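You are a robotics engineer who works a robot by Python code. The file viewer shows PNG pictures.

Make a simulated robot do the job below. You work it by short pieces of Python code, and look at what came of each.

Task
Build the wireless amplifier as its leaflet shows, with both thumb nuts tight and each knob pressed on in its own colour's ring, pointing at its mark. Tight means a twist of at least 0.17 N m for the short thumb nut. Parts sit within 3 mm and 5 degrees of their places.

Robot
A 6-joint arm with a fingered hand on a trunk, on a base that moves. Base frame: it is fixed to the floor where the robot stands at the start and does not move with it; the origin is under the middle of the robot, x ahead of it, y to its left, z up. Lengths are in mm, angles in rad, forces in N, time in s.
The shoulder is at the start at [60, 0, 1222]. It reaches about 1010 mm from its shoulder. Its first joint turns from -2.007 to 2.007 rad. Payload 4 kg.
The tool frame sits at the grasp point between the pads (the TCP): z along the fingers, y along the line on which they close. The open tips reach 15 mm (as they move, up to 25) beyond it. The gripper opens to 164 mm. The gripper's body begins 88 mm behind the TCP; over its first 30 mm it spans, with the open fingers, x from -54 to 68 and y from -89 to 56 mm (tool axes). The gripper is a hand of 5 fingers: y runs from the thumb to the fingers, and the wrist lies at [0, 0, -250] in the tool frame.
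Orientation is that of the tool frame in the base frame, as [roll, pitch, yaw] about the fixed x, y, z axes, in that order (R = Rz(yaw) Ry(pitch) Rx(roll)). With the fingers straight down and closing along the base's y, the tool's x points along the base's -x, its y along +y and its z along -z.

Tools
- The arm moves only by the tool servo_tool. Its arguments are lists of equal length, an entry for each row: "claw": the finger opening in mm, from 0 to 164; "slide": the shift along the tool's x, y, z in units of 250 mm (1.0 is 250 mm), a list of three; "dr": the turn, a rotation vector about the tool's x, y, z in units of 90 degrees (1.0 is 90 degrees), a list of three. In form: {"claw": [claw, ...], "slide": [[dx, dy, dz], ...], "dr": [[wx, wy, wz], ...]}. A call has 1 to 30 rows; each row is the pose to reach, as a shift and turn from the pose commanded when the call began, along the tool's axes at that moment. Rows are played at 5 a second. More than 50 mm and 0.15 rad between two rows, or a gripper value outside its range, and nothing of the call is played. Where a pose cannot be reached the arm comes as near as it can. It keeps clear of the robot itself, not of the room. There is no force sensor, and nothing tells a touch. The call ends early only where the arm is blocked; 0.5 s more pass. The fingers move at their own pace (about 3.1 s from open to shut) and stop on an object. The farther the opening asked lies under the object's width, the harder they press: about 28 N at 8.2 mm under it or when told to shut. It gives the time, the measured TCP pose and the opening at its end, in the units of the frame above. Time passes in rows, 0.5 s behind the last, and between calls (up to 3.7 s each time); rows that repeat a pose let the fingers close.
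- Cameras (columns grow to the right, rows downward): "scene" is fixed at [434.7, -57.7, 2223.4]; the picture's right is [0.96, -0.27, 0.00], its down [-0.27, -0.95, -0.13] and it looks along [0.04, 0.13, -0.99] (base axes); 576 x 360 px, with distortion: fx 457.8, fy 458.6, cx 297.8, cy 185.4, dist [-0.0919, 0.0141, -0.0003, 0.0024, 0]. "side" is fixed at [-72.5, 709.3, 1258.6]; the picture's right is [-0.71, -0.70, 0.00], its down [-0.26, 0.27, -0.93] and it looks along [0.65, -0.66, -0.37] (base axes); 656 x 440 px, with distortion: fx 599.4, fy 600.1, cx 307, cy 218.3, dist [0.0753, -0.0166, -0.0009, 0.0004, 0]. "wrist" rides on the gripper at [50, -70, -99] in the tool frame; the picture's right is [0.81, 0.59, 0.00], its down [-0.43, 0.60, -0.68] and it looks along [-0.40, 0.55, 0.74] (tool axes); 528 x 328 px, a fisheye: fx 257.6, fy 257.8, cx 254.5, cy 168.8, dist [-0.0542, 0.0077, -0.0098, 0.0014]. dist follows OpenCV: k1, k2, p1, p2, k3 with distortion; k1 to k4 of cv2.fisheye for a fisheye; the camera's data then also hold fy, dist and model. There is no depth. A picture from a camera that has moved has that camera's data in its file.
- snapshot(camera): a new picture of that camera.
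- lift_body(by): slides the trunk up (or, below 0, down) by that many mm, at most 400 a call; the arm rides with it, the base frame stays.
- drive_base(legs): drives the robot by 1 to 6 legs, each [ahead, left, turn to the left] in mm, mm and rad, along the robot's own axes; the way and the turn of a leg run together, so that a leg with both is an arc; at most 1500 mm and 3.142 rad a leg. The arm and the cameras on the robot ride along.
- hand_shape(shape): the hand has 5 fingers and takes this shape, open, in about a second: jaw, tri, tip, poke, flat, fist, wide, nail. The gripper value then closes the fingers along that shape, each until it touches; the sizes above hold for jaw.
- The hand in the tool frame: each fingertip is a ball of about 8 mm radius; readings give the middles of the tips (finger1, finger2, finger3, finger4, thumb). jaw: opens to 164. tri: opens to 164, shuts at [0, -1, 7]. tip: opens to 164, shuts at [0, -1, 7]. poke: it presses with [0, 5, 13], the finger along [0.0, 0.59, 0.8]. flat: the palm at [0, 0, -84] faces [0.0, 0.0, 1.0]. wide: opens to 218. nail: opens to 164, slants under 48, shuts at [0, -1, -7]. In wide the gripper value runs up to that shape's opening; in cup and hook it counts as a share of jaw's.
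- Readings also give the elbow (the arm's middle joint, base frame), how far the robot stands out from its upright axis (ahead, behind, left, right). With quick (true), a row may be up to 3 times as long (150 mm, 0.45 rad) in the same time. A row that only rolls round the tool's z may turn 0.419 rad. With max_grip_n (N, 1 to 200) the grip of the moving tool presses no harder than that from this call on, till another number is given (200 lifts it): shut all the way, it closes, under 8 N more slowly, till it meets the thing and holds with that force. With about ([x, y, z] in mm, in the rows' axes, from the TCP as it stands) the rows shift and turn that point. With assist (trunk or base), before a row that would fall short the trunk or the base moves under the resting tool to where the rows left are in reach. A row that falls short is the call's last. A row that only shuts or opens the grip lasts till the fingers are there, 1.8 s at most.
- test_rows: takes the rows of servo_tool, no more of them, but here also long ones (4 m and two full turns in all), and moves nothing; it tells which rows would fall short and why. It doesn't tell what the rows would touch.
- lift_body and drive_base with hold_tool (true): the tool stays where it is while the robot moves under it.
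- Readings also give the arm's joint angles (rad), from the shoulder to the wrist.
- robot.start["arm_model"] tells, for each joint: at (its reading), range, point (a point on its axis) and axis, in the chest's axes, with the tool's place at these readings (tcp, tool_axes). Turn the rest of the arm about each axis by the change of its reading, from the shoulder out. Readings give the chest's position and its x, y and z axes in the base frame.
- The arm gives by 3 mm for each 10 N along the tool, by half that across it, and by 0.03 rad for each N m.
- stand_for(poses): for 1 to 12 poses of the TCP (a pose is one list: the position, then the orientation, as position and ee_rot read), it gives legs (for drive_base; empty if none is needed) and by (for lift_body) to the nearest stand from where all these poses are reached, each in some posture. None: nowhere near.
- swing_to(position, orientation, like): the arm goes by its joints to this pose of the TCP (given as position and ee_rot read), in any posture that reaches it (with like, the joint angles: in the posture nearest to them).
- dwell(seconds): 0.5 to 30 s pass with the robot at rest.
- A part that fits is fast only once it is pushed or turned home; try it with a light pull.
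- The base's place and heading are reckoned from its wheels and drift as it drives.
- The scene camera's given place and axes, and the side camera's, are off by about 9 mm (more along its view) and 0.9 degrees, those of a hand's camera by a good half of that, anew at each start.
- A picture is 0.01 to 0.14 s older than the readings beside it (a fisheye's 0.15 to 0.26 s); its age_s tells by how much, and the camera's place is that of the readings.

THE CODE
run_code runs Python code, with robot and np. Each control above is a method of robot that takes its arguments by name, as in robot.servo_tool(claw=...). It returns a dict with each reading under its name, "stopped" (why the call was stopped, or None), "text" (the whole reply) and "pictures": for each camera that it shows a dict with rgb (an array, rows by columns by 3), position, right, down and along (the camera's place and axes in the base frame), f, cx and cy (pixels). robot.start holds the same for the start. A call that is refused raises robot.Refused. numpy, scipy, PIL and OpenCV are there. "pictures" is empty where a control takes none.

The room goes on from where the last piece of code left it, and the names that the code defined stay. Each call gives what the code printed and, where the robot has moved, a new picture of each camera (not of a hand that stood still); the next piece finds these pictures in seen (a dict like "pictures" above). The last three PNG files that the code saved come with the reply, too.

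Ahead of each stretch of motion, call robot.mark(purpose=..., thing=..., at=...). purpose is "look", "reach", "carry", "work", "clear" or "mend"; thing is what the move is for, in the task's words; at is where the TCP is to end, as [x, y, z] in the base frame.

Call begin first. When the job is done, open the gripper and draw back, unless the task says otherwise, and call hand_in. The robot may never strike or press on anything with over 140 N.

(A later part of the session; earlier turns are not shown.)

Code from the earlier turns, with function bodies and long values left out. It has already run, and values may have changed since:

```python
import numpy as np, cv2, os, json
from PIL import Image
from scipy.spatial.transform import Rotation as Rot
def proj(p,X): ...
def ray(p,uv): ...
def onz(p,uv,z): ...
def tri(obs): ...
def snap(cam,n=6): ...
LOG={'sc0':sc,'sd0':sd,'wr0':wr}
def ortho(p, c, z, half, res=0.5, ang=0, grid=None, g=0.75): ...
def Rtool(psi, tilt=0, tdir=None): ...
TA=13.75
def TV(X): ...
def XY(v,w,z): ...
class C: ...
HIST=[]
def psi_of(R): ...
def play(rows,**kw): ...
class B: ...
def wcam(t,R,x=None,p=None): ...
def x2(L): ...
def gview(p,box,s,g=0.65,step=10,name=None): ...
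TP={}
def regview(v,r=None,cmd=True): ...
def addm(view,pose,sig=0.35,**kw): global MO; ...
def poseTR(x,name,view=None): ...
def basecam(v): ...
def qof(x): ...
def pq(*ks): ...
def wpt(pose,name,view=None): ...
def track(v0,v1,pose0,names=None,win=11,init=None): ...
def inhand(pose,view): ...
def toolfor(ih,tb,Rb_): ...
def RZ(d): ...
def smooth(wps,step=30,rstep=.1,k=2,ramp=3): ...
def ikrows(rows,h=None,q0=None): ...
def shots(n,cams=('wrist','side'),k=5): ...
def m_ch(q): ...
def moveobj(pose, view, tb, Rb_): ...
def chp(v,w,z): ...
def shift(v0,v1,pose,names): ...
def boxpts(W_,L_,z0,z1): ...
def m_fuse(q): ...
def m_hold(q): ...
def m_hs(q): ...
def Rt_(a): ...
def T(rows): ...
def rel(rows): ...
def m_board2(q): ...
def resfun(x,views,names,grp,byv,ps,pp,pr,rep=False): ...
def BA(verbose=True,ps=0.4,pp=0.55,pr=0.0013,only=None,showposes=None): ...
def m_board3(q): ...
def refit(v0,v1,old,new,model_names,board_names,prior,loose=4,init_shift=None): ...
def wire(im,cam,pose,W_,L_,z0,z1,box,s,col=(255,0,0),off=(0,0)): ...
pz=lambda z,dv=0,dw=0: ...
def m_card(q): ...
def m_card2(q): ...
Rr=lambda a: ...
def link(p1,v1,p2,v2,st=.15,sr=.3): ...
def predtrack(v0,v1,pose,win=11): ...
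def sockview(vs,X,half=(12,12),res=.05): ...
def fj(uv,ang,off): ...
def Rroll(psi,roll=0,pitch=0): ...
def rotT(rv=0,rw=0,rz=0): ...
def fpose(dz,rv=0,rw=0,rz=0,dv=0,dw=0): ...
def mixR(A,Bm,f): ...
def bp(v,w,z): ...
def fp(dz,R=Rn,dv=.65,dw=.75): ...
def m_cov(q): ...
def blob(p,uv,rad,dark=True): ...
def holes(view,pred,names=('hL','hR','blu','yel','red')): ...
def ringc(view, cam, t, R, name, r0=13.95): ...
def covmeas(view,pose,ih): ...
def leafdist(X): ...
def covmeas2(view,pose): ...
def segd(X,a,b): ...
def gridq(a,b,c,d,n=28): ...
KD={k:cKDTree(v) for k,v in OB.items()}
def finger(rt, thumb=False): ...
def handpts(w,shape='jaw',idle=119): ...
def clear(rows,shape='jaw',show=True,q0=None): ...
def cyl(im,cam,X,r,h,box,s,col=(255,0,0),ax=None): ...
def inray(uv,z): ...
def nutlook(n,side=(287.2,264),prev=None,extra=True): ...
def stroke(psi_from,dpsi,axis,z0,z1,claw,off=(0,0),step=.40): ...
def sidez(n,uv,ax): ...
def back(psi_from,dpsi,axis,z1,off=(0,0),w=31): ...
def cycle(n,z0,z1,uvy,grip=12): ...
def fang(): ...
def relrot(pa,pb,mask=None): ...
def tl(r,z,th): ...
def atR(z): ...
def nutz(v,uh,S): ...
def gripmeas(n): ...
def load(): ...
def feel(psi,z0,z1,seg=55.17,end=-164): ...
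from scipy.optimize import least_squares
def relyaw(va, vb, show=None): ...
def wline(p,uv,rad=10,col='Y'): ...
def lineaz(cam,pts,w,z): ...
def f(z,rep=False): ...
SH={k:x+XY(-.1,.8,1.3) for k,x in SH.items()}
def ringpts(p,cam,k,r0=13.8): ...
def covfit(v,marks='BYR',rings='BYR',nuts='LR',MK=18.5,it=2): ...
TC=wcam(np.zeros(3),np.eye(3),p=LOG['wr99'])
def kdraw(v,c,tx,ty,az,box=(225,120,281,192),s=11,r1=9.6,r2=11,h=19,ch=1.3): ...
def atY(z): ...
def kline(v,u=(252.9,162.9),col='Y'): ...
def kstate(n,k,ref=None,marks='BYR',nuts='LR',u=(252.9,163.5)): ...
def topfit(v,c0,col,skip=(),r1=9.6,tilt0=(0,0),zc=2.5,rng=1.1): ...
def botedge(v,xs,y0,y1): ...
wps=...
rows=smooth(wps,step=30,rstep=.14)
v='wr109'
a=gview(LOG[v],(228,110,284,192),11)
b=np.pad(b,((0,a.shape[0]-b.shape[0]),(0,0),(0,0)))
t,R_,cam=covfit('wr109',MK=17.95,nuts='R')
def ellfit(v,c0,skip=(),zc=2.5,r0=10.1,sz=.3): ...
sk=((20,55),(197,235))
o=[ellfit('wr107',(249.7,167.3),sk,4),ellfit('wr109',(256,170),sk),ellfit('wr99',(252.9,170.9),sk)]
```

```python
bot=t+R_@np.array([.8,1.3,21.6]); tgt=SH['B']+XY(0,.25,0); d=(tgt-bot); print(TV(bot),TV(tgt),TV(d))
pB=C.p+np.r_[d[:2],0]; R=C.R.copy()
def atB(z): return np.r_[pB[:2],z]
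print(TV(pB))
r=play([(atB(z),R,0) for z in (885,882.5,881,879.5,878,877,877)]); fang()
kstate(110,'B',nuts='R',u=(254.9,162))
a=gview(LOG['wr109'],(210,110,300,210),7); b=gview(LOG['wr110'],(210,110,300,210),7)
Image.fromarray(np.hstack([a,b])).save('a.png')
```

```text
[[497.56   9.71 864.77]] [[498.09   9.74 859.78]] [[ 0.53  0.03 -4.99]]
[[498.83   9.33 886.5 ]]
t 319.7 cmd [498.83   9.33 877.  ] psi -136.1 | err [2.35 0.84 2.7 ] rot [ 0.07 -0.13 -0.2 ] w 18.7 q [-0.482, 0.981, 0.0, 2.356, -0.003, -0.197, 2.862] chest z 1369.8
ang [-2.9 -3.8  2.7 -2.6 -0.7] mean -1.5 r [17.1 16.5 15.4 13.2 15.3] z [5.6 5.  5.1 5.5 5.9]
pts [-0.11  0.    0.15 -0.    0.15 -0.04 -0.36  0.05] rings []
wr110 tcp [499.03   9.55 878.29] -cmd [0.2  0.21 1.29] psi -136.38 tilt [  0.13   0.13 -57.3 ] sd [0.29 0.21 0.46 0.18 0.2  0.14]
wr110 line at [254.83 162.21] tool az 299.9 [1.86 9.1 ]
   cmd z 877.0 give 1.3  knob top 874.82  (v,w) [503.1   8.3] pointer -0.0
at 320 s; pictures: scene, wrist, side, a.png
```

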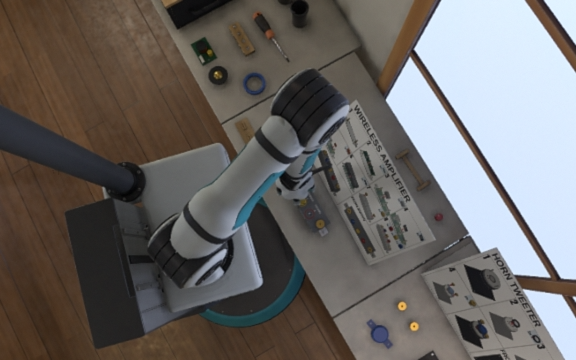

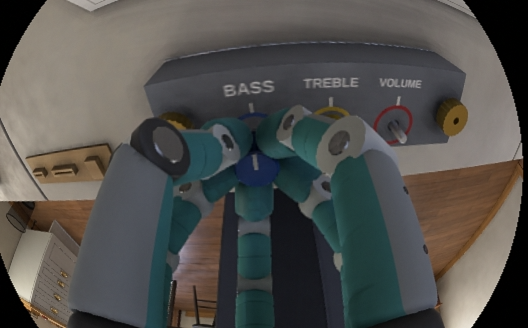

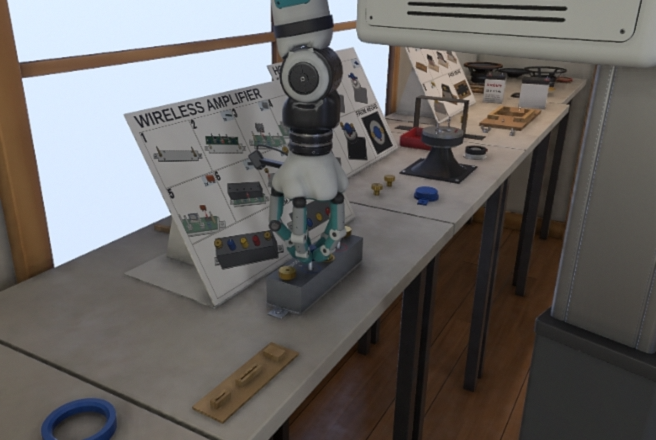

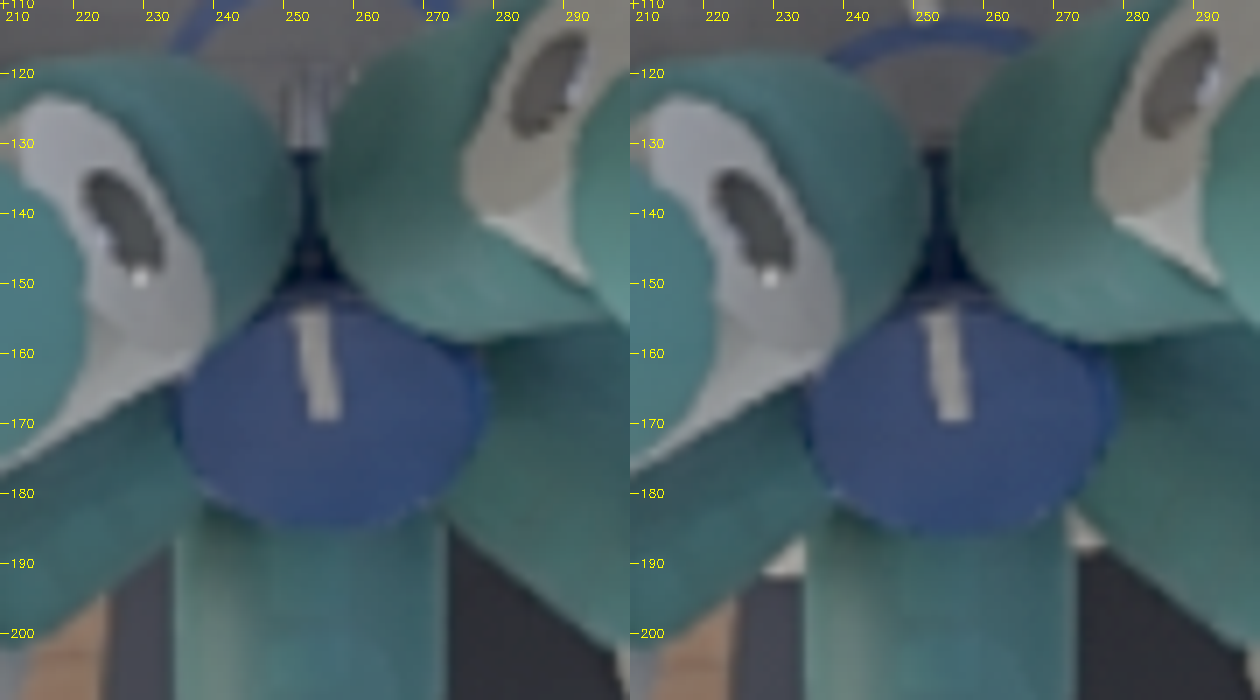

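```python
pB=pB+XY(-.2,1.2,0)
robot.mark(purpose='work',thing='blue knob',at=list(atB(858)))
r=play([(atB(z),R,0) for z in (876.5,875,873,871,869,868,868)]); fang()
kstate(111,'B',nuts='R',u=(254.9,162))
a=gview(LOG['wr110'],(210,110,300,210),7); b=gview(LOG['wr111'],(210,110,300,210),7)
Image.fromarray(np.hstack([a,b])).save('a.png')
```

```text
t 321.4 cmd [498.63  10.53 868.  ] psi -136.1 | err [ 0.99  0.43 -0.1 ] rot [ 0.07 -0.13 -0.2 ] w 18.7 q [-0.487, 1.014, 0.0, 2.337, -0.003, -0.215, 2.868] chest z 1369.7
ang [ 1.  -2.2 -1.6 -2.6 -0.7] mean -1.2 r [16.4 16.2 16.1 13.2 15.3] z [5.8 5.5 4.6 5.5 5.9]
pts [ 0.01  0.31  0.02 -0.31  0.18 -0.15 -0.4   0.16] rings []
wr111 tcp [498.2  10.4 867.6] -cmd [-0.43 -0.14 -0.4 ] psi -136.33 tilt [  0.11   0.19 -57.3 ] sd [0.29 0.19 0.45 0.2  0.2  0.15]
wr111 line at [254.62 162.37] tool az 299.7 [1.87 8.94]
   cmd z 868.0 give -0.4  knob top 865.29  (v,w) [503.2   9.2] pointer 0.2
at 321 s; pictures: scene, wrist, side, a.png
```

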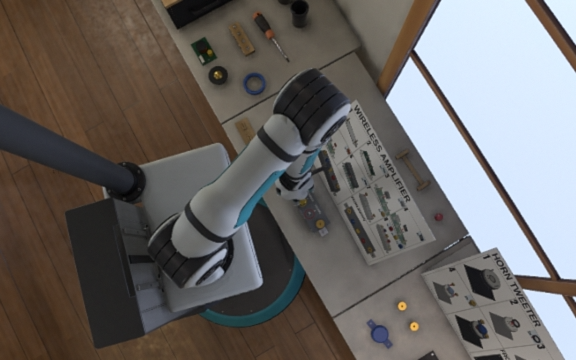

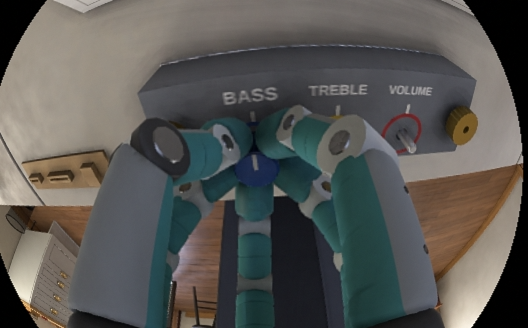

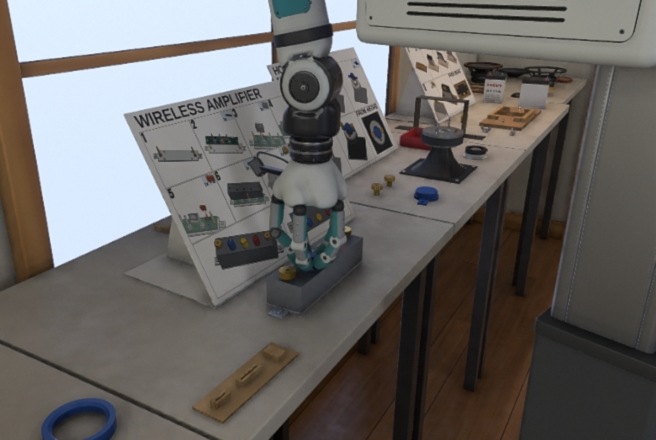

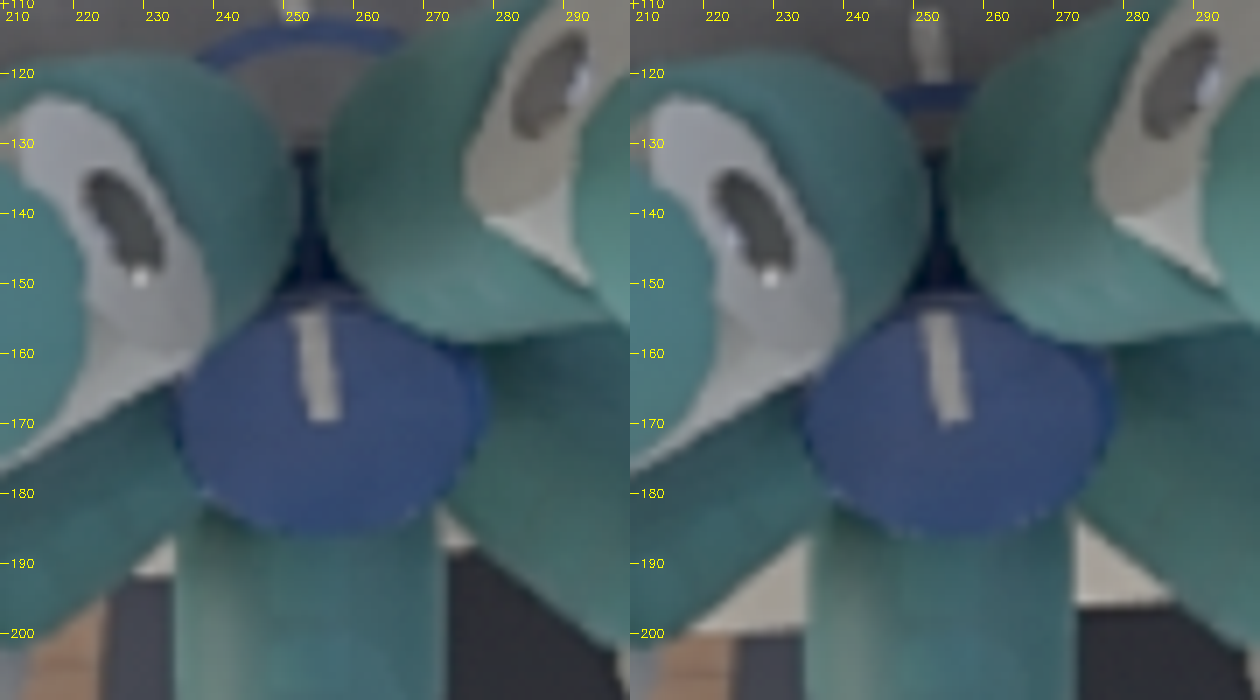

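```python
r=play([(atB(z),R,0) for z in (866,863.5,861,859,857.3,857.3)]); fang()
kstate(112,'B',marks='R',nuts='R',u=(254.6,163.5))
r=play([(atB(z),R,0) for z in (860,863,865.5,866.7,866.7)]); fang()
kstate(113,'B',marks='R',nuts='R',u=(254.6,163.5))
a=gview(LOG['wr112'],(210,105,300,205),7); b=gview(LOG['wr113'],(210,105,300,205),7)
Image.fromarray(np.hstack([a,b])).save('a.png')
```

```text
t 322.7 cmd [498.63  10.53 857.3 ] psi -136.1 | err [0.99 0.84 6.2 ] rot [ 0.03 -0.29 -0.19] w 19.3 q [-0.487, 1.031, 0.0, 2.327, -0.002, -0.22, 2.866] chest z 1370.9
ang [ 1.  -3.6 -0.7 -2.2 -0.7] mean -1.3 r [16.4 16.6 15.1 13.6 15.4] z [5.8 5.5 5.4 5.6 5.8]
pts [ 0.09 -0.   -0.1   0.06] rings []
wr112 tcp [497.64  10.19 862.15] -cmd [-0.99 -0.34  4.85] psi -136.37 tilt [  0.26  -0.02 -57.3 ] sd [0.47 0.72 0.77 0.19 0.2  0.2 ]
wr112 line at [254.79 165.25] tool az 299.4 [1.86 9.14]
   cmd z 857.3 give 4.9  knob top 862.49  (v,w) [503.1   8.9] pointer 0.5
t 323.8 cmd [498.63  10.53 866.7 ] psi -136.1 | err [ 1.23  1.81 -0.3 ] rot [-0.02 -0.19 -0.19] w 18.8 q [-0.489, 1.021, 0.0, 2.334, -0.002, -0.216, 2.868] chest z 1370.3
ang [-1.5  1.8 -0.7 -2.2 -0.4] mean -0.6 r [17.1 17.1 15.1 13.6 14.9] z [5.3 6.4 5.4 5.6 6.1]
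pts [ 0.22 -0.   -0.41 -0.  ] rings []
wr113 tcp [498.66  11.36 865.18] -cmd [ 0.03  0.83 -1.52] psi -136.39 tilt [  0.16   0.1  -57.3 ] sd [0.49 0.83 0.99 0.21 0.2  0.2 ]
wr113 line at [255.03 163.41] tool az 300.3 [1.87 9.09]
   cmd z 866.7 give -1.5  knob top 863.20  (v,w) [503.2  10. ] pointer -0.5
at 324 s; pictures: scene, wrist, side, a.png
```

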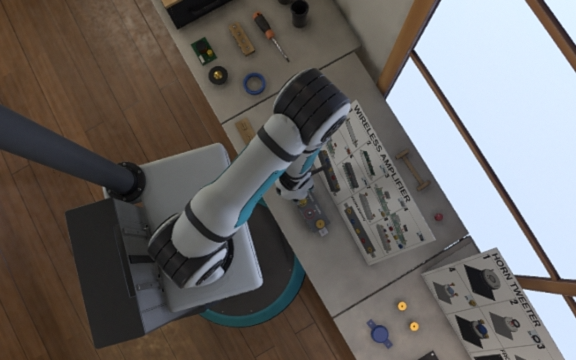

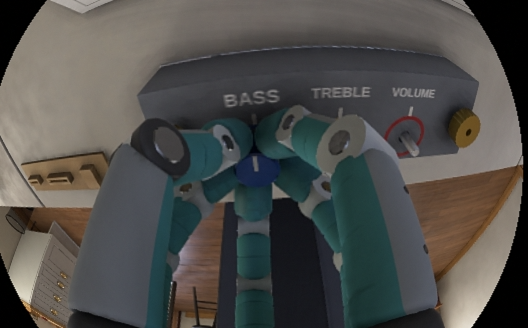

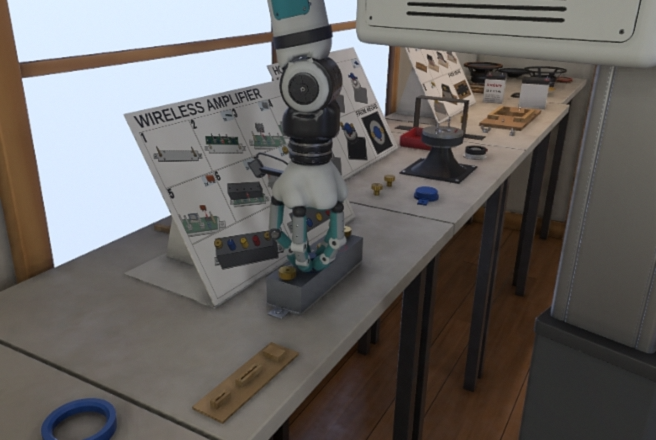

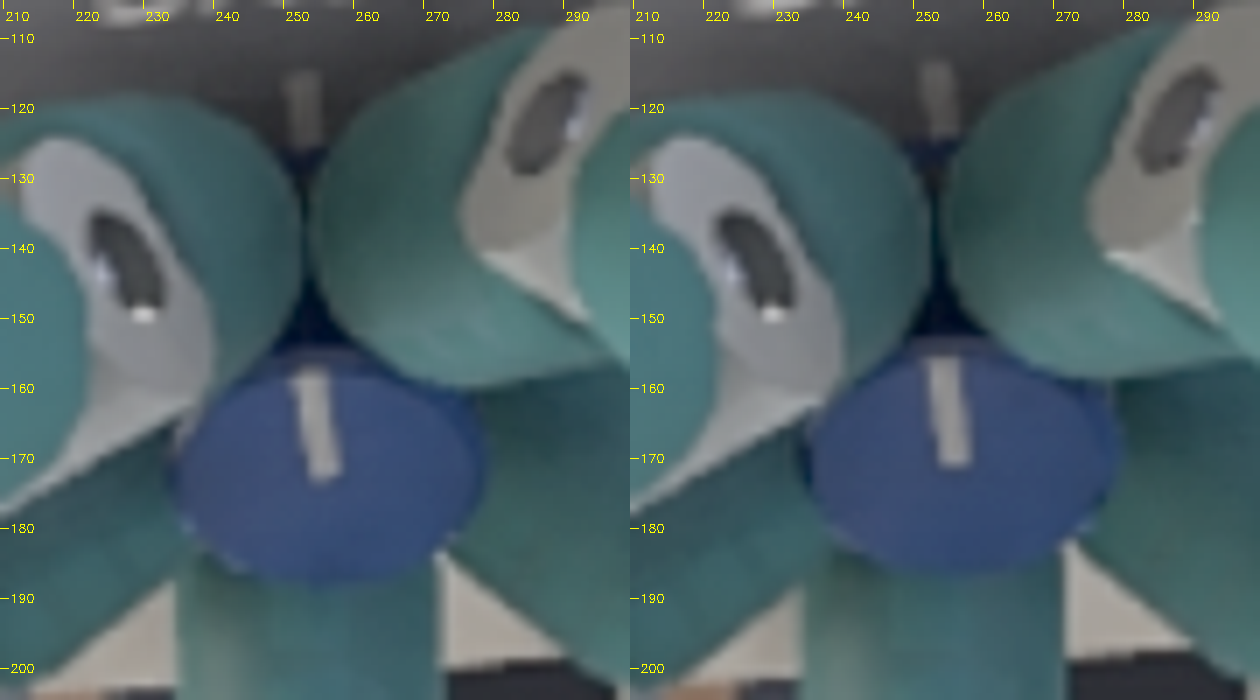

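```python
robot.mark(purpose='clear',thing='blue knob',at=list(atB(864)))
r=play([(atB(864.5),R,0),(atB(863),R,0),(atB(864),R,29),(atB(864),R,29),(atB(864),R,29)]); fang()
kstate(114,'B',marks='R',nuts='R',u=(254.6,163.5))
gview(LOG['wr114'],(200,100,310,205),9,name='a.png')
ims=[]
for v in ('wr0','wr2','wr3','wr4'):
    q=dict(B.cam[v]); q['rgb']=LOG[v]['rgb']; im=ortho(q,XY(844.3,-291.1,0),815,20,.125,TA,g=.7); cv2.circle(im,(160,160),80,(0,255,0),1); ims.append(im); print(v,TV(q['position']))
Image.fromarray(np.hstack(ims)).save('b.png')
LOG['sc114']=snap('scene',20)
q=dict(B.cam['sc']); q['rgb']=LOG['sc114']['rgb']
im=ortho(q,XY(700,-250,0),799,(330,300),.6,TA,g=.7)
for v_ in range(400,1001,50):
    for w_ in range(-550,51,50):
        x,y=int(550-(w_+250)/.6),int(500-(v_-700)/.6); cv2.drawMarker(im,(x,y),(255,0,255),cv2.MARKER_CROSS,7,1)
        if v_%100==0 and w_%100==0: cv2.putText(im,'%d,%d'%(v_,w_),(x+3,y-3),0,.4,(255,255,0),1)
Image.fromarray(im).save('c.png')
```

```text
t 325.3 cmd [498.63  10.53 864.  ] psi -136.1 | err [-0.34 -0.38  0.3 ] rot [ 0.07 -0.13 -0.2 ] w 30.6 q [-0.487, 1.028, 0.0, 2.33, -0.002, -0.22, 2.866] chest z 1370.3
ang [-1.9 -1.4  1.8 -2.2 -1.4] mean -1.0 r [21.5 22.5 20.2 18.7 20. ] z [4.9 4.8 5.1 4.4 5.4]
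pts [ 0.11  0.   -0.23  0.  ] rings []
wr114 tcp [497.44  10.44 863.18] -cmd [-1.19 -0.09 -0.82] psi -136.40 tilt [  0.1    0.09 -57.3 ] sd [0.47 0.75 0.86 0.2  0.2  0.19]
wr114 line at [254.07 164.01] tool az 299.2 [1.85 8.86]
   cmd z 864.0 give -0.8  knob top 862.88  (v,w) [503.2   9.4] pointer 0.6
wr0 [[ 260.94 -388.61 1242.16]]
wr2 [[ 435.32 -432.81 1393.33]]
wr3 [[ 764.62  -72.   1206.92]]
wr4 [[ 751.71  -62.76 1206.69]]
at 325 s; pictures: scene, wrist, side, a.png, b.png, c.png
```

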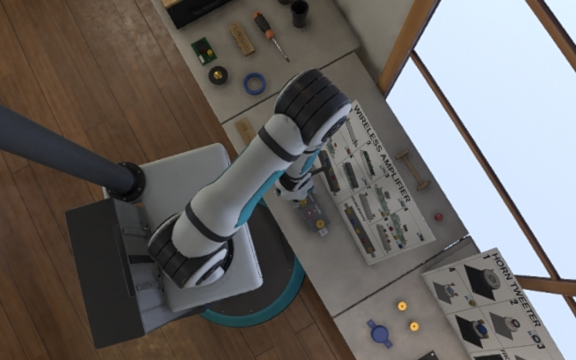

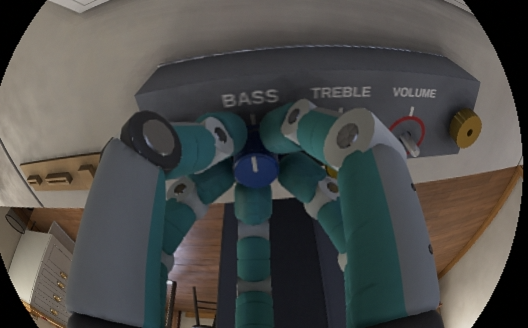

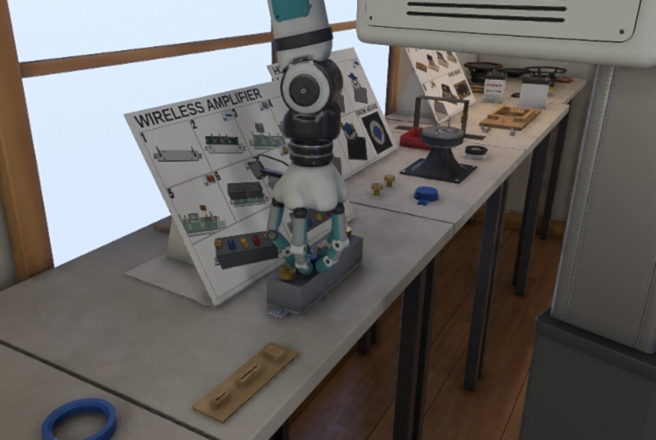

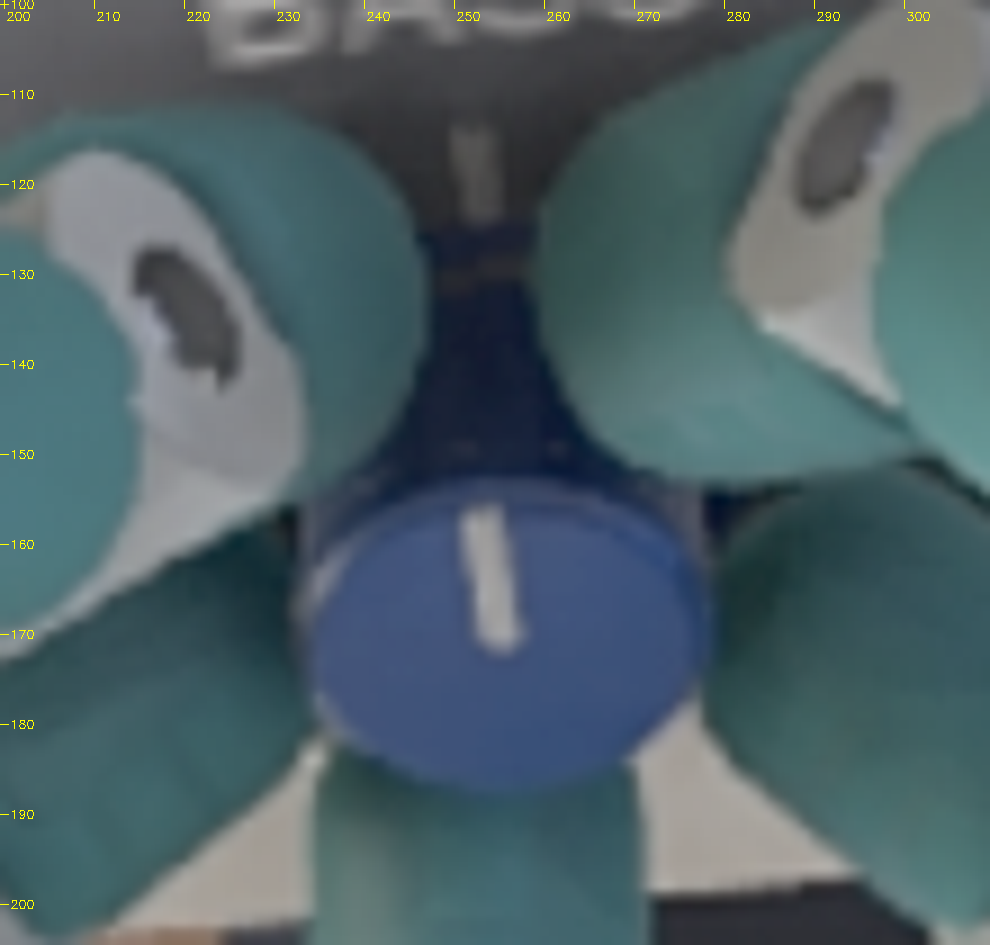

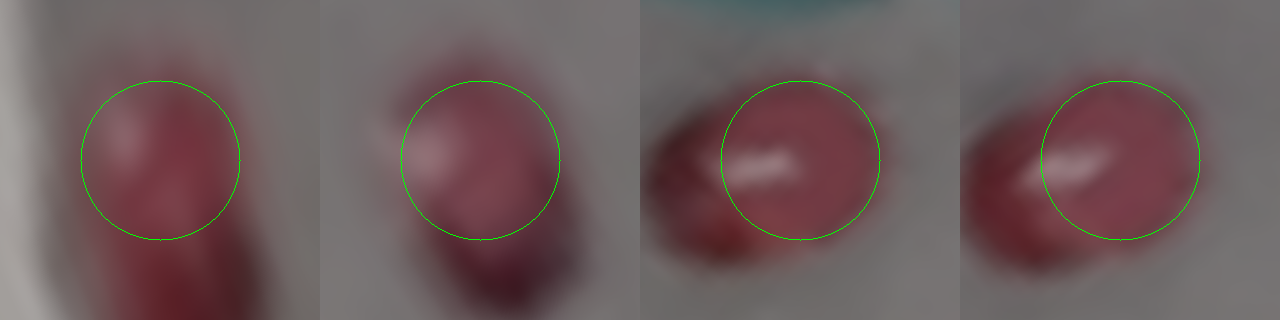

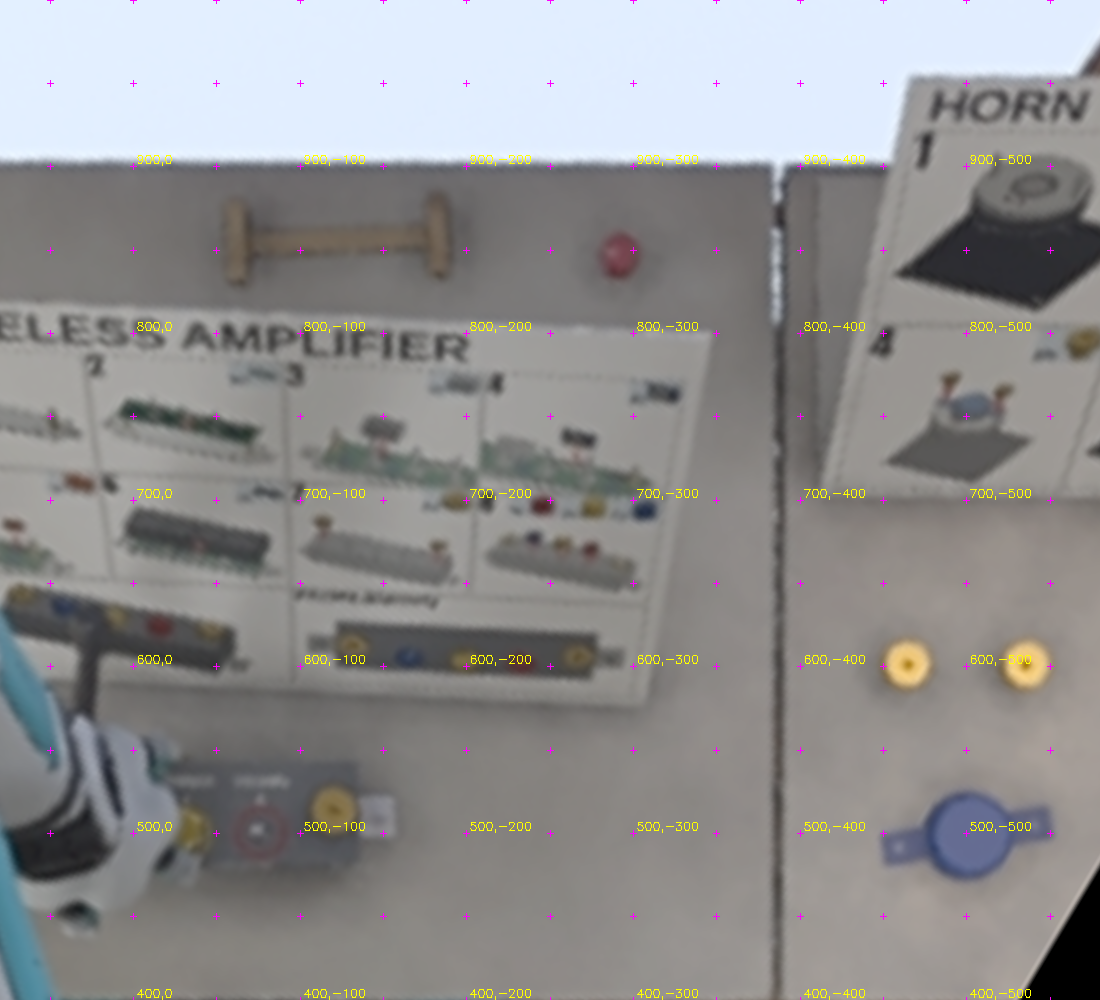

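```python
wps=[(XY(498,9,905),Rtool(-134),33),(XY(520,-50,1020),Rtool(-112),36),(XY(590,-150,1110),Rtool(-85),36),(XY(690,-235,1135),Rtool(-60),36),(XY(790,-280,1112),Rtool(-38),36),(XY(832,-290,1020),Rtool(-26),36),(XY(843,-291,920),Rtool(-23.25),36),(XY(844.3,-291.1,852),Rtool(-23.25),36)]
rows=smooth(wps,step=42,rstep=.14)
rows=[(atB(865.5),C.R,33),(atB(872),C.R,33),(atB(884),C.R,33)]+[x for x in rows if x[0][2]>893 or TV(x[0])[0][0]>600]
print(len(rows),T(rows)); clear(rows,'jaw',True); ikrows(rows[::2])
```

```text
26 every row is in reach
[499.  11. 866.] psi -136 w 33 leaf 64 pt 88 q [-0.49  1.03  0.    2.32 -0.   -0.21  2.86]
[499.  11. 872.] psi -136 w 33 leaf 67 pt 88 q [-0.49  1.01 -0.    2.34 -0.   -0.2   2.86]
[499.  11. 884.] psi -136 w 33 leaf 73 pt 88 q [-0.49  0.97 -0.    2.36 -0.   -0.19  2.86]
[499.   8. 894.] psi -135 w 32 leaf 78 pt 88 q [-0.48  0.94 -0.    2.38 -0.   -0.18  2.83]
[501.  -0. 922.] psi -131 w 33 leaf 89 pt 88 q [-0.45  0.84 -0.    2.43 -0.   -0.13  2.73]
[508. -18. 957.] psi -124 w 34 leaf 101 pt 88 q [-0.38  0.71  0.    2.48 -0.   -0.05  2.54]
[515. -36. 992.] psi -117 w 35 leaf 113 pt 88 q [-0.31  0.58  0.    2.51  0.    0.05  2.36]
[ 525.  -56. 1024.] psi -110 w 36 leaf 123 pt 88 q [-0.24  0.47  0.    2.52 -0.    0.15  2.17]
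[ 542.  -82. 1049.] psi -103 w 36 leaf 123 pt 4 q [-0.16  0.4   0.    2.49 -0.    0.25  1.96]
[ 561. -109. 1073.] psi -96 w 36 leaf 117 pt 4 q [-0.08  0.35  0.    2.44 -0.    0.35  1.76]
[ 580. -135. 1096.] psi -89 w 36 leaf 112 pt 4 q [-0.02  0.32  0.    2.38 -0.    0.45  1.57]
[ 603. -161. 1113.] psi -82 w 36 leaf 99 pt 4 q [ 0.03  0.33 -0.    2.29 -0.    0.53  1.39]
[ 633. -187. 1121.] psi -74 w 36 leaf 81 pt 1 q [ 0.07  0.37 -0.    2.18 -0.    0.59  1.22]
[ 663. -212. 1128.] psi -67 w 36 leaf 64 pt 0 q [ 0.1   0.43  0.    2.06 -0.    0.65  1.06]
[ 694. -235. 1132.] psi -59 w 36 leaf 53 pt 15 q [ 0.13  0.5  -0.    1.93 -0.    0.71  0.9 ]
[ 728. -252. 1126.] psi -52 w 36 leaf 45 pt 30 q [ 0.13  0.59 -0.    1.8  -0.    0.76  0.76]
[ 763. -268. 1118.] psi -44 w 36 leaf 37 pt 45 q [ 0.14  0.69 -0.    1.65 -0.    0.81  0.63]
[ 792. -280. 1101.] psi -37 w 36 leaf 39 pt 45 q [ 0.14  0.79 -0.    1.52 -0.    0.84  0.5 ]
[ 810. -285. 1067.] psi -32 w 36 leaf 37 pt 49 q [ 0.13  0.89 -0.    1.42 -0.    0.83  0.43]
[ 826. -289. 1031.] psi -27 w 36 rail 21 pt 77 q [ 0.13  1.    0.    1.33 -0.    0.82  0.35]
[ 835. -290.  992.] psi -25 w 36 rail 10 pt 77 q [ 0.13  1.1  -0.    1.25 -0.    0.79  0.31]
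[ 839. -291.  952.] psi -24 w 36 glass 13 pt 77 q [ 0.13  1.19 -0.    1.18 -0.    0.77  0.29]
[ 843. -291.  912.] psi -23 w 36 glass 10 pt 77 q [ 0.12  1.29 -0.    1.1  -0.    0.75  0.28]
[ 844. -291.  882.] psi -23 w 36 rail 3 pt 92 q [ 0.12  1.37 -0.    1.03 -0.    0.74  0.28]
[ 844. -291.  862.] psi -23 w 36 rail 2 pt 92 q [ 0.12  1.42  0.    0.98 -0.    0.74  0.28]
[ 844. -291.  852.] psi -23 w 36 rail 2 pt 92 q [ 0.12  1.45  0.    0.95 -0.    0.74  0.28]
[499.  11. 866.] [-0.49  1.03  0.    2.32 -0.   -0.21  2.86] 0.0
[499.  11. 884.] [-0.49  0.97 -0.    2.36 -0.   -0.19  2.86] 0.0
[501.  -0. 922.] [-0.45  0.84  0.    2.43 -0.   -0.13  2.73] 0.0
[515. -36. 992.] [-0.31  0.58  0.    2.51  0.    0.05  2.36] 0.0
[ 542.  -82. 1049.] [-0.16  0.4   0.    2.49 -0.    0.25  1.96] 0.0
[ 580. -135. 1096.] [-0.02  0.32  0.    2.38 -0.    0.45  1.57] 0.0
[ 633. -187. 1121.] [ 0.07  0.37 -0.    2.18 -0.    0.59  1.22] 0.0
[ 694. -235. 1132.] [ 0.13  0.5   0.    1.93 -0.    0.71  0.9 ] 0.0
[ 763. -268. 1118.] [ 0.14  0.69 -0.    1.65 -0.    0.81  0.63] 0.0
[ 810. -285. 1067.] [ 0.13  0.89  0.    1.42 -0.    0.83  0.43] 0.0
[ 835. -290.  992.] [ 0.13  1.1   0.    1.25 -0.    0.79  0.31] 0.0
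[ 843. -291.  912.] [ 0.12  1.29 -0.    1.1  -0.    0.75  0.28] 0.0
[ 844. -291.  862.] [ 0.12  1.42  0.    0.98 -0.    0.74  0.28] 0.0
at 325 s; pictures: scene, wrist, side
```

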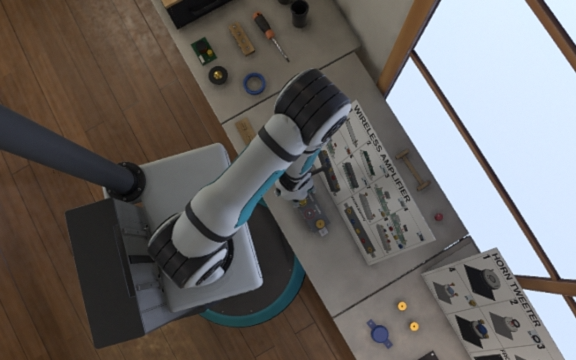

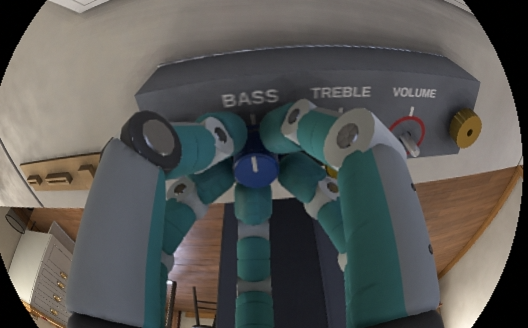

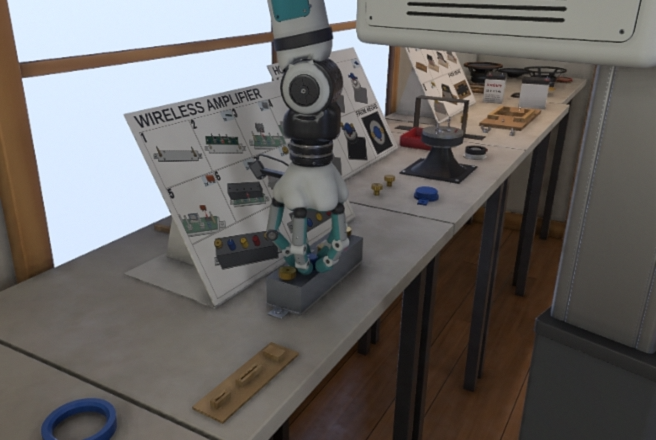

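```python
H=handpts(36,'jaw'); print(H[75:])
for k in KD: d=KD[k].data; print(k,d.min(0).round(),d.max(0).round())
for h in HIST:
    p=TV(h[0])[0]
    if p[0]>780: print(h[3]['t'],p.round(),round(psi_of(h[1])),h[2],h[3]['shape'],'tilt',round(np.degrees(np.arccos(-h[1][2,2])),1),'clear',round(clear([(h[0],h[1],max(h[2],24))],h[3]['shape'],False,h[3]['joint angles'])))
```

```text
[[  42.      0.   -110.     26.  ]
 [  36.37   21.   -110.     26.  ]
 [  21.     36.37 -110.     26.  ]
 [   0.     42.   -110.     26.  ]
 [ -21.     36.37 -110.     26.  ]
 [ -36.37   21.   -110.     26.  ]
 [ -42.      0.   -110.     26.  ]
 [ -36.37  -21.   -110.     26.  ]
 [ -21.    -36.37 -110.     26.  ]
 [  -0.    -42.   -110.     26.  ]
 [  21.    -36.37 -110.     26.  ]
 [  36.37  -21.   -110.     26.  ]
 [  50.    -70.    -99.     22.  ]
 [  58.    -80.   -112.     20.  ]
 [  35.    -50.   -125.     15.  ]
 [   0.      0.   -150.     48.  ]
 [   0.      0.   -190.     48.  ]
 [   0.      0.   -250.     66.  ]]
leaf [ 578. -314.  799.] [ 747.  112. 1064.]
strutL [605.  22. 799.] [ 774.   28. 1005.]
strutR [ 590. -228.  799.] [ 762. -222. 1005.]
post [905. 143. 799.] [ 905.  215. 1500.]
rail [ 912. -500. 1105.] [ 912.  215. 1126.]
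glass [ 920. -500.  799.] [ 920.  215. 1500.]
code211:5: RuntimeWarning: invalid value encountered in arccos
  if p[0]>780: print(h[3]['t'],p.round(),round(psi_of(h[1])),h[2],h[3]['shape'],'tilt',round(np.degrees(np.arccos(-h[1][2,2])),1),'clear',round(clear([(h[0],h[1],max(h[2],24))],h[3]['shape'],False,h[3]['joint angles'])))
8.2 [ 835. -124. 1120.] 14 40.0 jaw tilt nan clear 17
9.8 [ 812. -124. 1120.] 4 40.0 jaw tilt 0.0 clear 41
14.4 [ 844. -124.  905.] 4 34.0 tri tilt 0.0 clear 8
17.5 [ 845. -125.  845.] 4 0.0 tri tilt 0.0 clear 2
18.8 [ 845. -125.  875.] 4 0.0 tri tilt 0.0 clear 1
142.2 [842.  55. 845.] 13 40 jaw tilt 0.0 clear 4
144.5 [843.  56. 816.] 14 0 jaw tilt 0.0 clear 9
145.7 [843.  56. 846.] 14 0 jaw tilt 0.0 clear 3
at 325 s; pictures: none, as the robot has not moved
```

```python
wps=[(XY(498,9,905),Rtool(-134),33),(XY(520,-50,1020),Rtool(-112),36),(XY(590,-150,1110),Rtool(-85),36),(XY(690,-235,1135),Rtool(-60),36),(XY(792,-280,1115),Rtool(-38),36),(XY(820,-290,1045),Rtool(-28),36),(XY(824,-291,960),Rtool(-24),36),(XY(838,-291,895),Rtool(-23.25),36),(XY(843.5,-291.1,848),Rtool(-23.25),36)]
rows=smooth(wps,step=42,rstep=.14)
rows=[(atB(865.5),C.R,33),(atB(872),C.R,33),(atB(884),C.R,33)]+[x for x in rows if x[0][2]>897 or TV(x[0])[0][0]>600]
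print(len(rows),T(rows)); m=clear(rows[14:],'jaw',True,[.13,.5,0,1.93,0,.71,.9])
robot.mark(purpose='reach',thing='red knob',at=list(rows[-1][0]))
r=play(rows); fang()
```

```text
25 every row is in reach
[ 732. -253. 1127.] psi -51 w 36 leaf 45 pt 30 q [ 0.13  0.59 -0.    1.78 -0.    0.77  0.75]
[ 767. -269. 1120.] psi -43 w 36 leaf 40 pt 45 q [ 0.14  0.69  0.    1.63 -0.    0.82  0.62]
[ 795. -281. 1101.] psi -36 w 36 leaf 41 pt 45 q [ 0.14  0.79 -0.    1.5  -0.    0.85  0.49]
[ 811. -287. 1066.] psi -31 w 36 rail 38 pt 24 q [ 0.14  0.9   0.    1.42 -0.    0.83  0.4 ]
[ 820. -290. 1028.] psi -27 w 36 rail 26 pt 77 q [ 0.14  0.99 -0.    1.35 -0.    0.8   0.34]
[ 823. -291.  987.] psi -25 w 36 rail 22 pt 77 q [ 0.14  1.08 -0.    1.3  -0.    0.76  0.3 ]
[ 827. -291.  947.] psi -24 w 36 glass 25 pt 77 q [ 0.13  1.17 -0.    1.23 -0.    0.74  0.28]
[ 835. -291.  908.] psi -23 w 36 rail 17 pt 92 q [ 0.13  1.28 -0.    1.13 -0.    0.73  0.28]
[ 840. -291.  878.] psi -23 w 36 rail 6 pt 92 q [ 0.13  1.37 -0.    1.04 -0.    0.73  0.28]
[ 842. -291.  858.] psi -23 w 36 rail 4 pt 92 q [ 0.12  1.43  0.    0.98 -0.    0.73  0.28]
[ 844. -291.  848.] psi -23 w 36 rail 3 pt 92 q [ 0.12  1.46  0.    0.94 -0.    0.74  0.28]
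t 330.9 cmd [ 843.5 -291.1  848. ] psi -23.2 | err [-0.49  1.02  0.6 ] rot [ 0.14  0.37 -0.29] w 36.8 q [0.122, 1.45, 0.0, 0.956, 0.002, 0.738, 0.284] chest z 1369.4
ang [-0.4 -1.  -1.1  0.7 -1.3] mean -0.6 r [26.6 25.6 25.4 25.6 26. ] z [6.3 7.7 5.9 7.4 5. ]
at 331 s; pictures: scene, wrist, side
```

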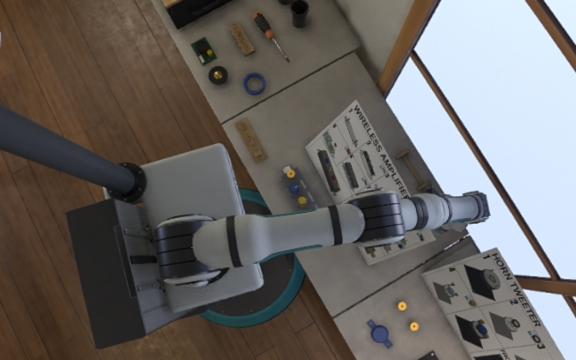

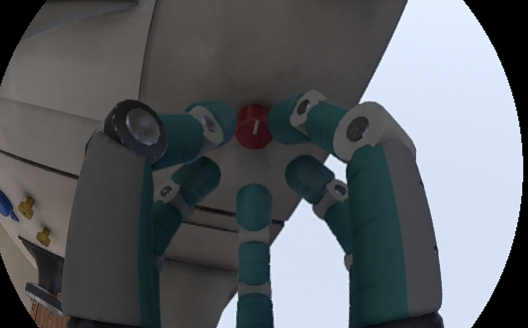

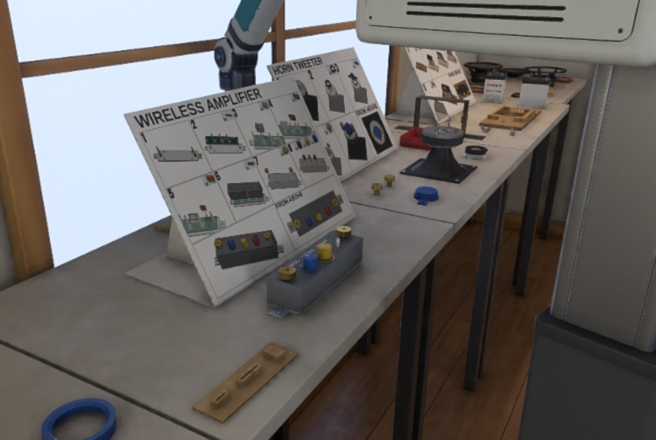

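```python
shots(115,k=16); v='wr115'; cam=wcam(*TP[v])
gview(LOG[v],(200,90,310,200),9,name='a.png')
q=dict(cam); q['rgb']=LOG[v]['rgb']; im=ortho(q,XY(844.3,-291.1,0),817,20,.0625,TA,g=.7); cv2.circle(im,(320,320),160,(0,255,0),1); cv2.drawMarker(im,(320,320),(0,255,0),cv2.MARKER_CROSS,15,1); Image.fromarray(im).save('b.png')
```

```text
at 331 s; pictures: a.png, b.png
```

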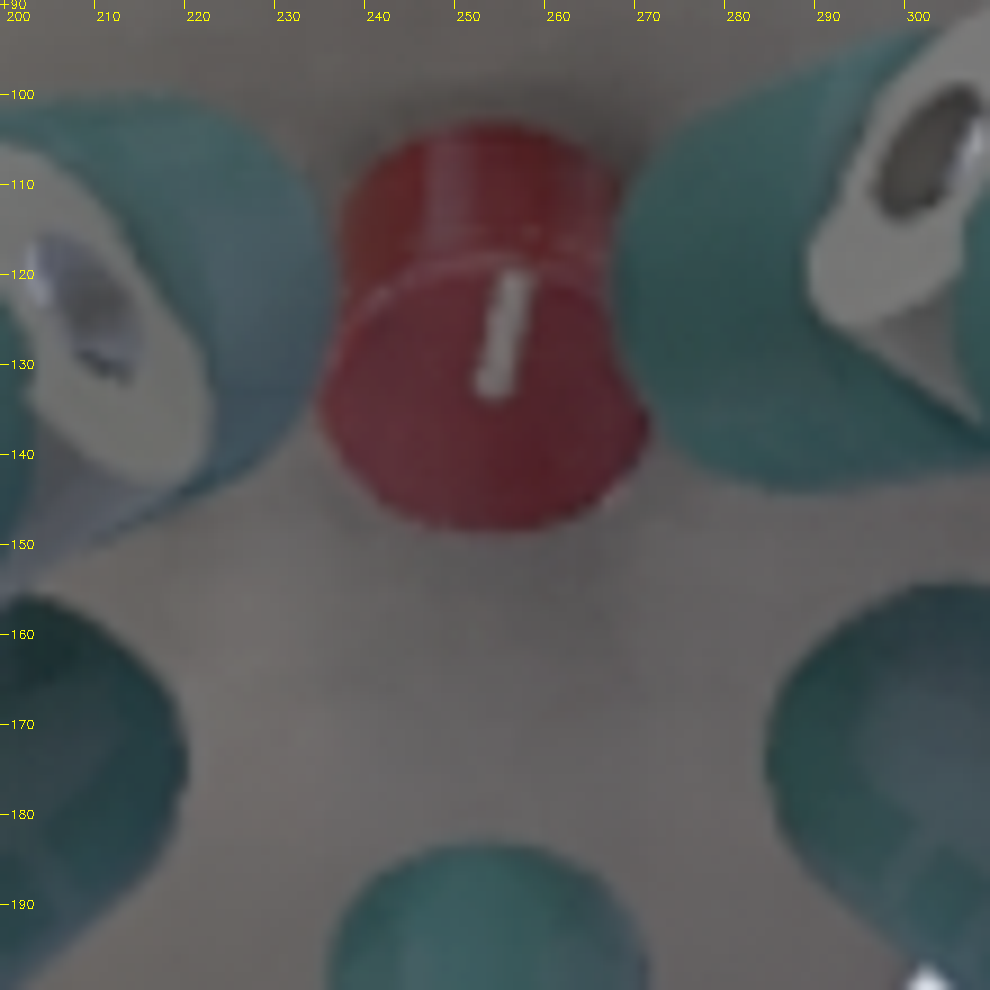

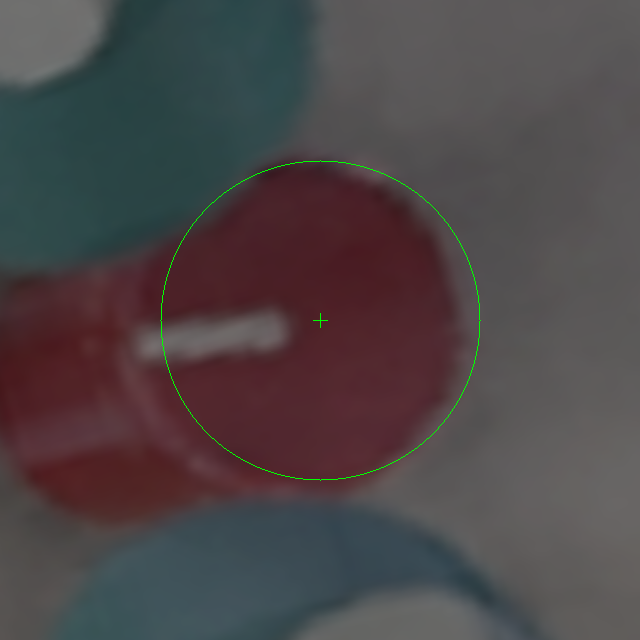

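```python
R=C.R.copy()
robot.mark(purpose='reach',thing='red knob',at=list(XY(844.1,-290.5,820.5)))
r=play([(XY(844.1,-290.5,z),R,34) for z in (843,834,825,821,820.5)]); fang()
shots(116,k=12); v='wr116'
kline(v,(255,162),'R')
z_,im=ellfit(v,(253,168.5),sk,3.5,sz=3)
Image.fromarray(im).save('a.png')
```

```text
t 332.7 cmd [ 844.1 -290.5  820.5] psi -23.2 | err [-0.14 -1.16 -2.7 ] rot [ 0.06  0.36 -0.4 ] w 33.9 q [0.124, 1.534, 0.0, 0.867, 0.002, 0.744, 0.283] chest z 1369.4
ang [-0.6 -1.3  0.5  1.1 -0.9] mean -0.3 r [23.8 24.9 24.9 25.1 24.6] z [4.8 7.4 5.5 5.7 6.7]
wr116 line at [256.78 156.62] tool az 315.8 [1.79 8.91]
wr116 centre [ 53.95 -76.46   3.5 ] uv [247.9  -40.86] tilt [-74.5 -38.9] lateral 12.3 r 92.23 n 1 med 0.0
at 333 s; pictures: scene, wrist, side, a.png
```

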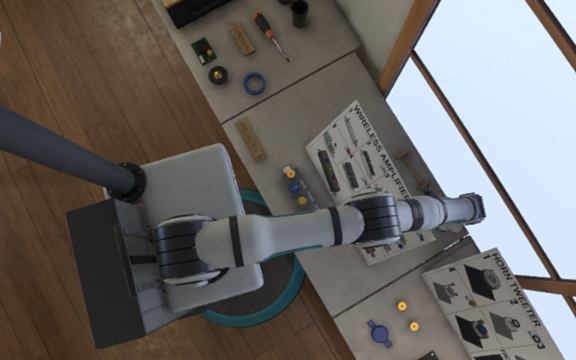

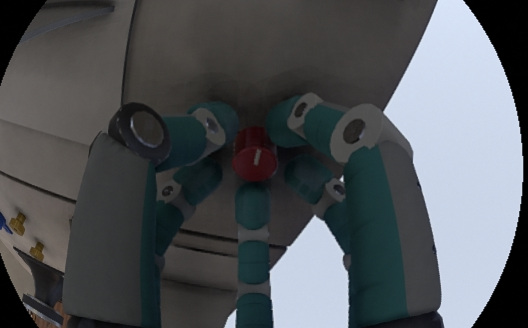

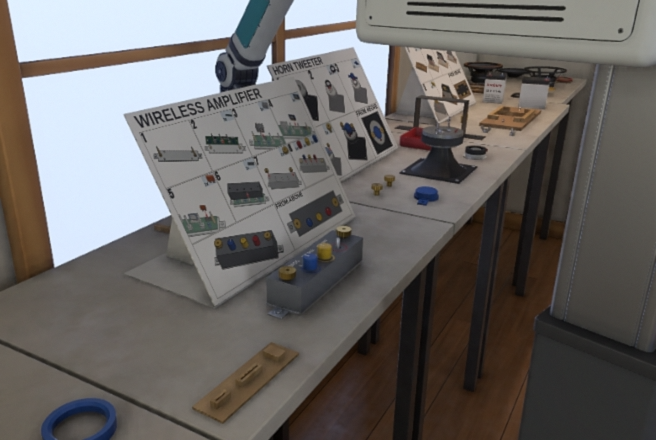

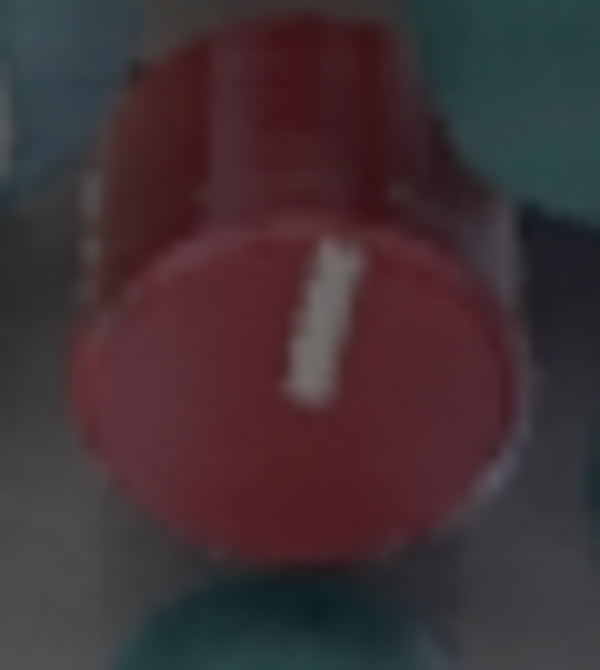

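```python
LOG['wr116']=snap('wrist',24); regview('wr116',C.last); v='wr116'
ul,az=kline(v,(256.8,157),'R'); u5=wline(LOG['wr115'],(255.5,126.5),10,'R')[0]; print(u5)
X=tri([(wcam(*TP['wr115']),u5),(wcam(*TP[v]),ul)]); print(TV(X[0]),X[1:],TV(TP[v][0]),TV(TP['wr115'][0]))
def width_px(v,y0,y1,xl,xr):
    a=LOG[v]['rgb'].astype(float); a=cv2.resize(a[y0:y1],None,fx=8,fy=1,interpolation=cv2.INTER_CUBIC).mean(0); g=np.linalg.norm(a[4:]-a[:-4],axis=1)
    l=xl*8-24+g[xl*8-24:xl*8+24].argmax()+2; r=xr*8-24+g[xr*8-24:xr*8+24].argmax()+2; return (l+.5)/8-.5,(r+.5)/8-.5,(r-l)/8
print(width_px('wr116',162,166,232,277),width_px('wr107',164,168,228,272),width_px('wr97',164,168,232,276),width_px('wr106',170,174,227,273))
for z in (0,1,2,3,4,5): print(z,onz(TC,(255.2,165.5),z)[0])
Image.fromarray(np.hstack([gview(LOG['wr116'],(220,118,290,195),9,.55),gview(LOG['wr97'],(220,118,290,195),9)])).save('a.png')
```

```text
wr116 line at [256.79 156.61] tool az 315.8 [1.79 8.92]
[255.41 126.65]
[[ 845.62 -290.54  806.53]] ([array([ 0.8, -0. ]), array([-0.9,  0. ])],) [[ 844.25 -290.6   819.51]] [[ 843.82 -290.53  848.08]]
(np.float64(231.9375), np.float64(276.0625), np.float64(44.125)) (np.float64(227.3125), np.float64(270.3125), np.float64(43.0)) (np.float64(231.8125), np.float64(274.5625), np.float64(42.75)) (np.float64(227.0625), np.float64(273.4375), np.float64(46.375))
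0 [ 3.79 -3.63  0.  ]
1 [ 3.27 -2.9   1.  ]
2 [ 2.75 -2.18  2.  ]
3 [ 2.24 -1.45  3.  ]
4 [ 1.72 -0.72  4.  ]
5 [1.2  0.01 5.  ]
at 333 s; pictures: a.png
```

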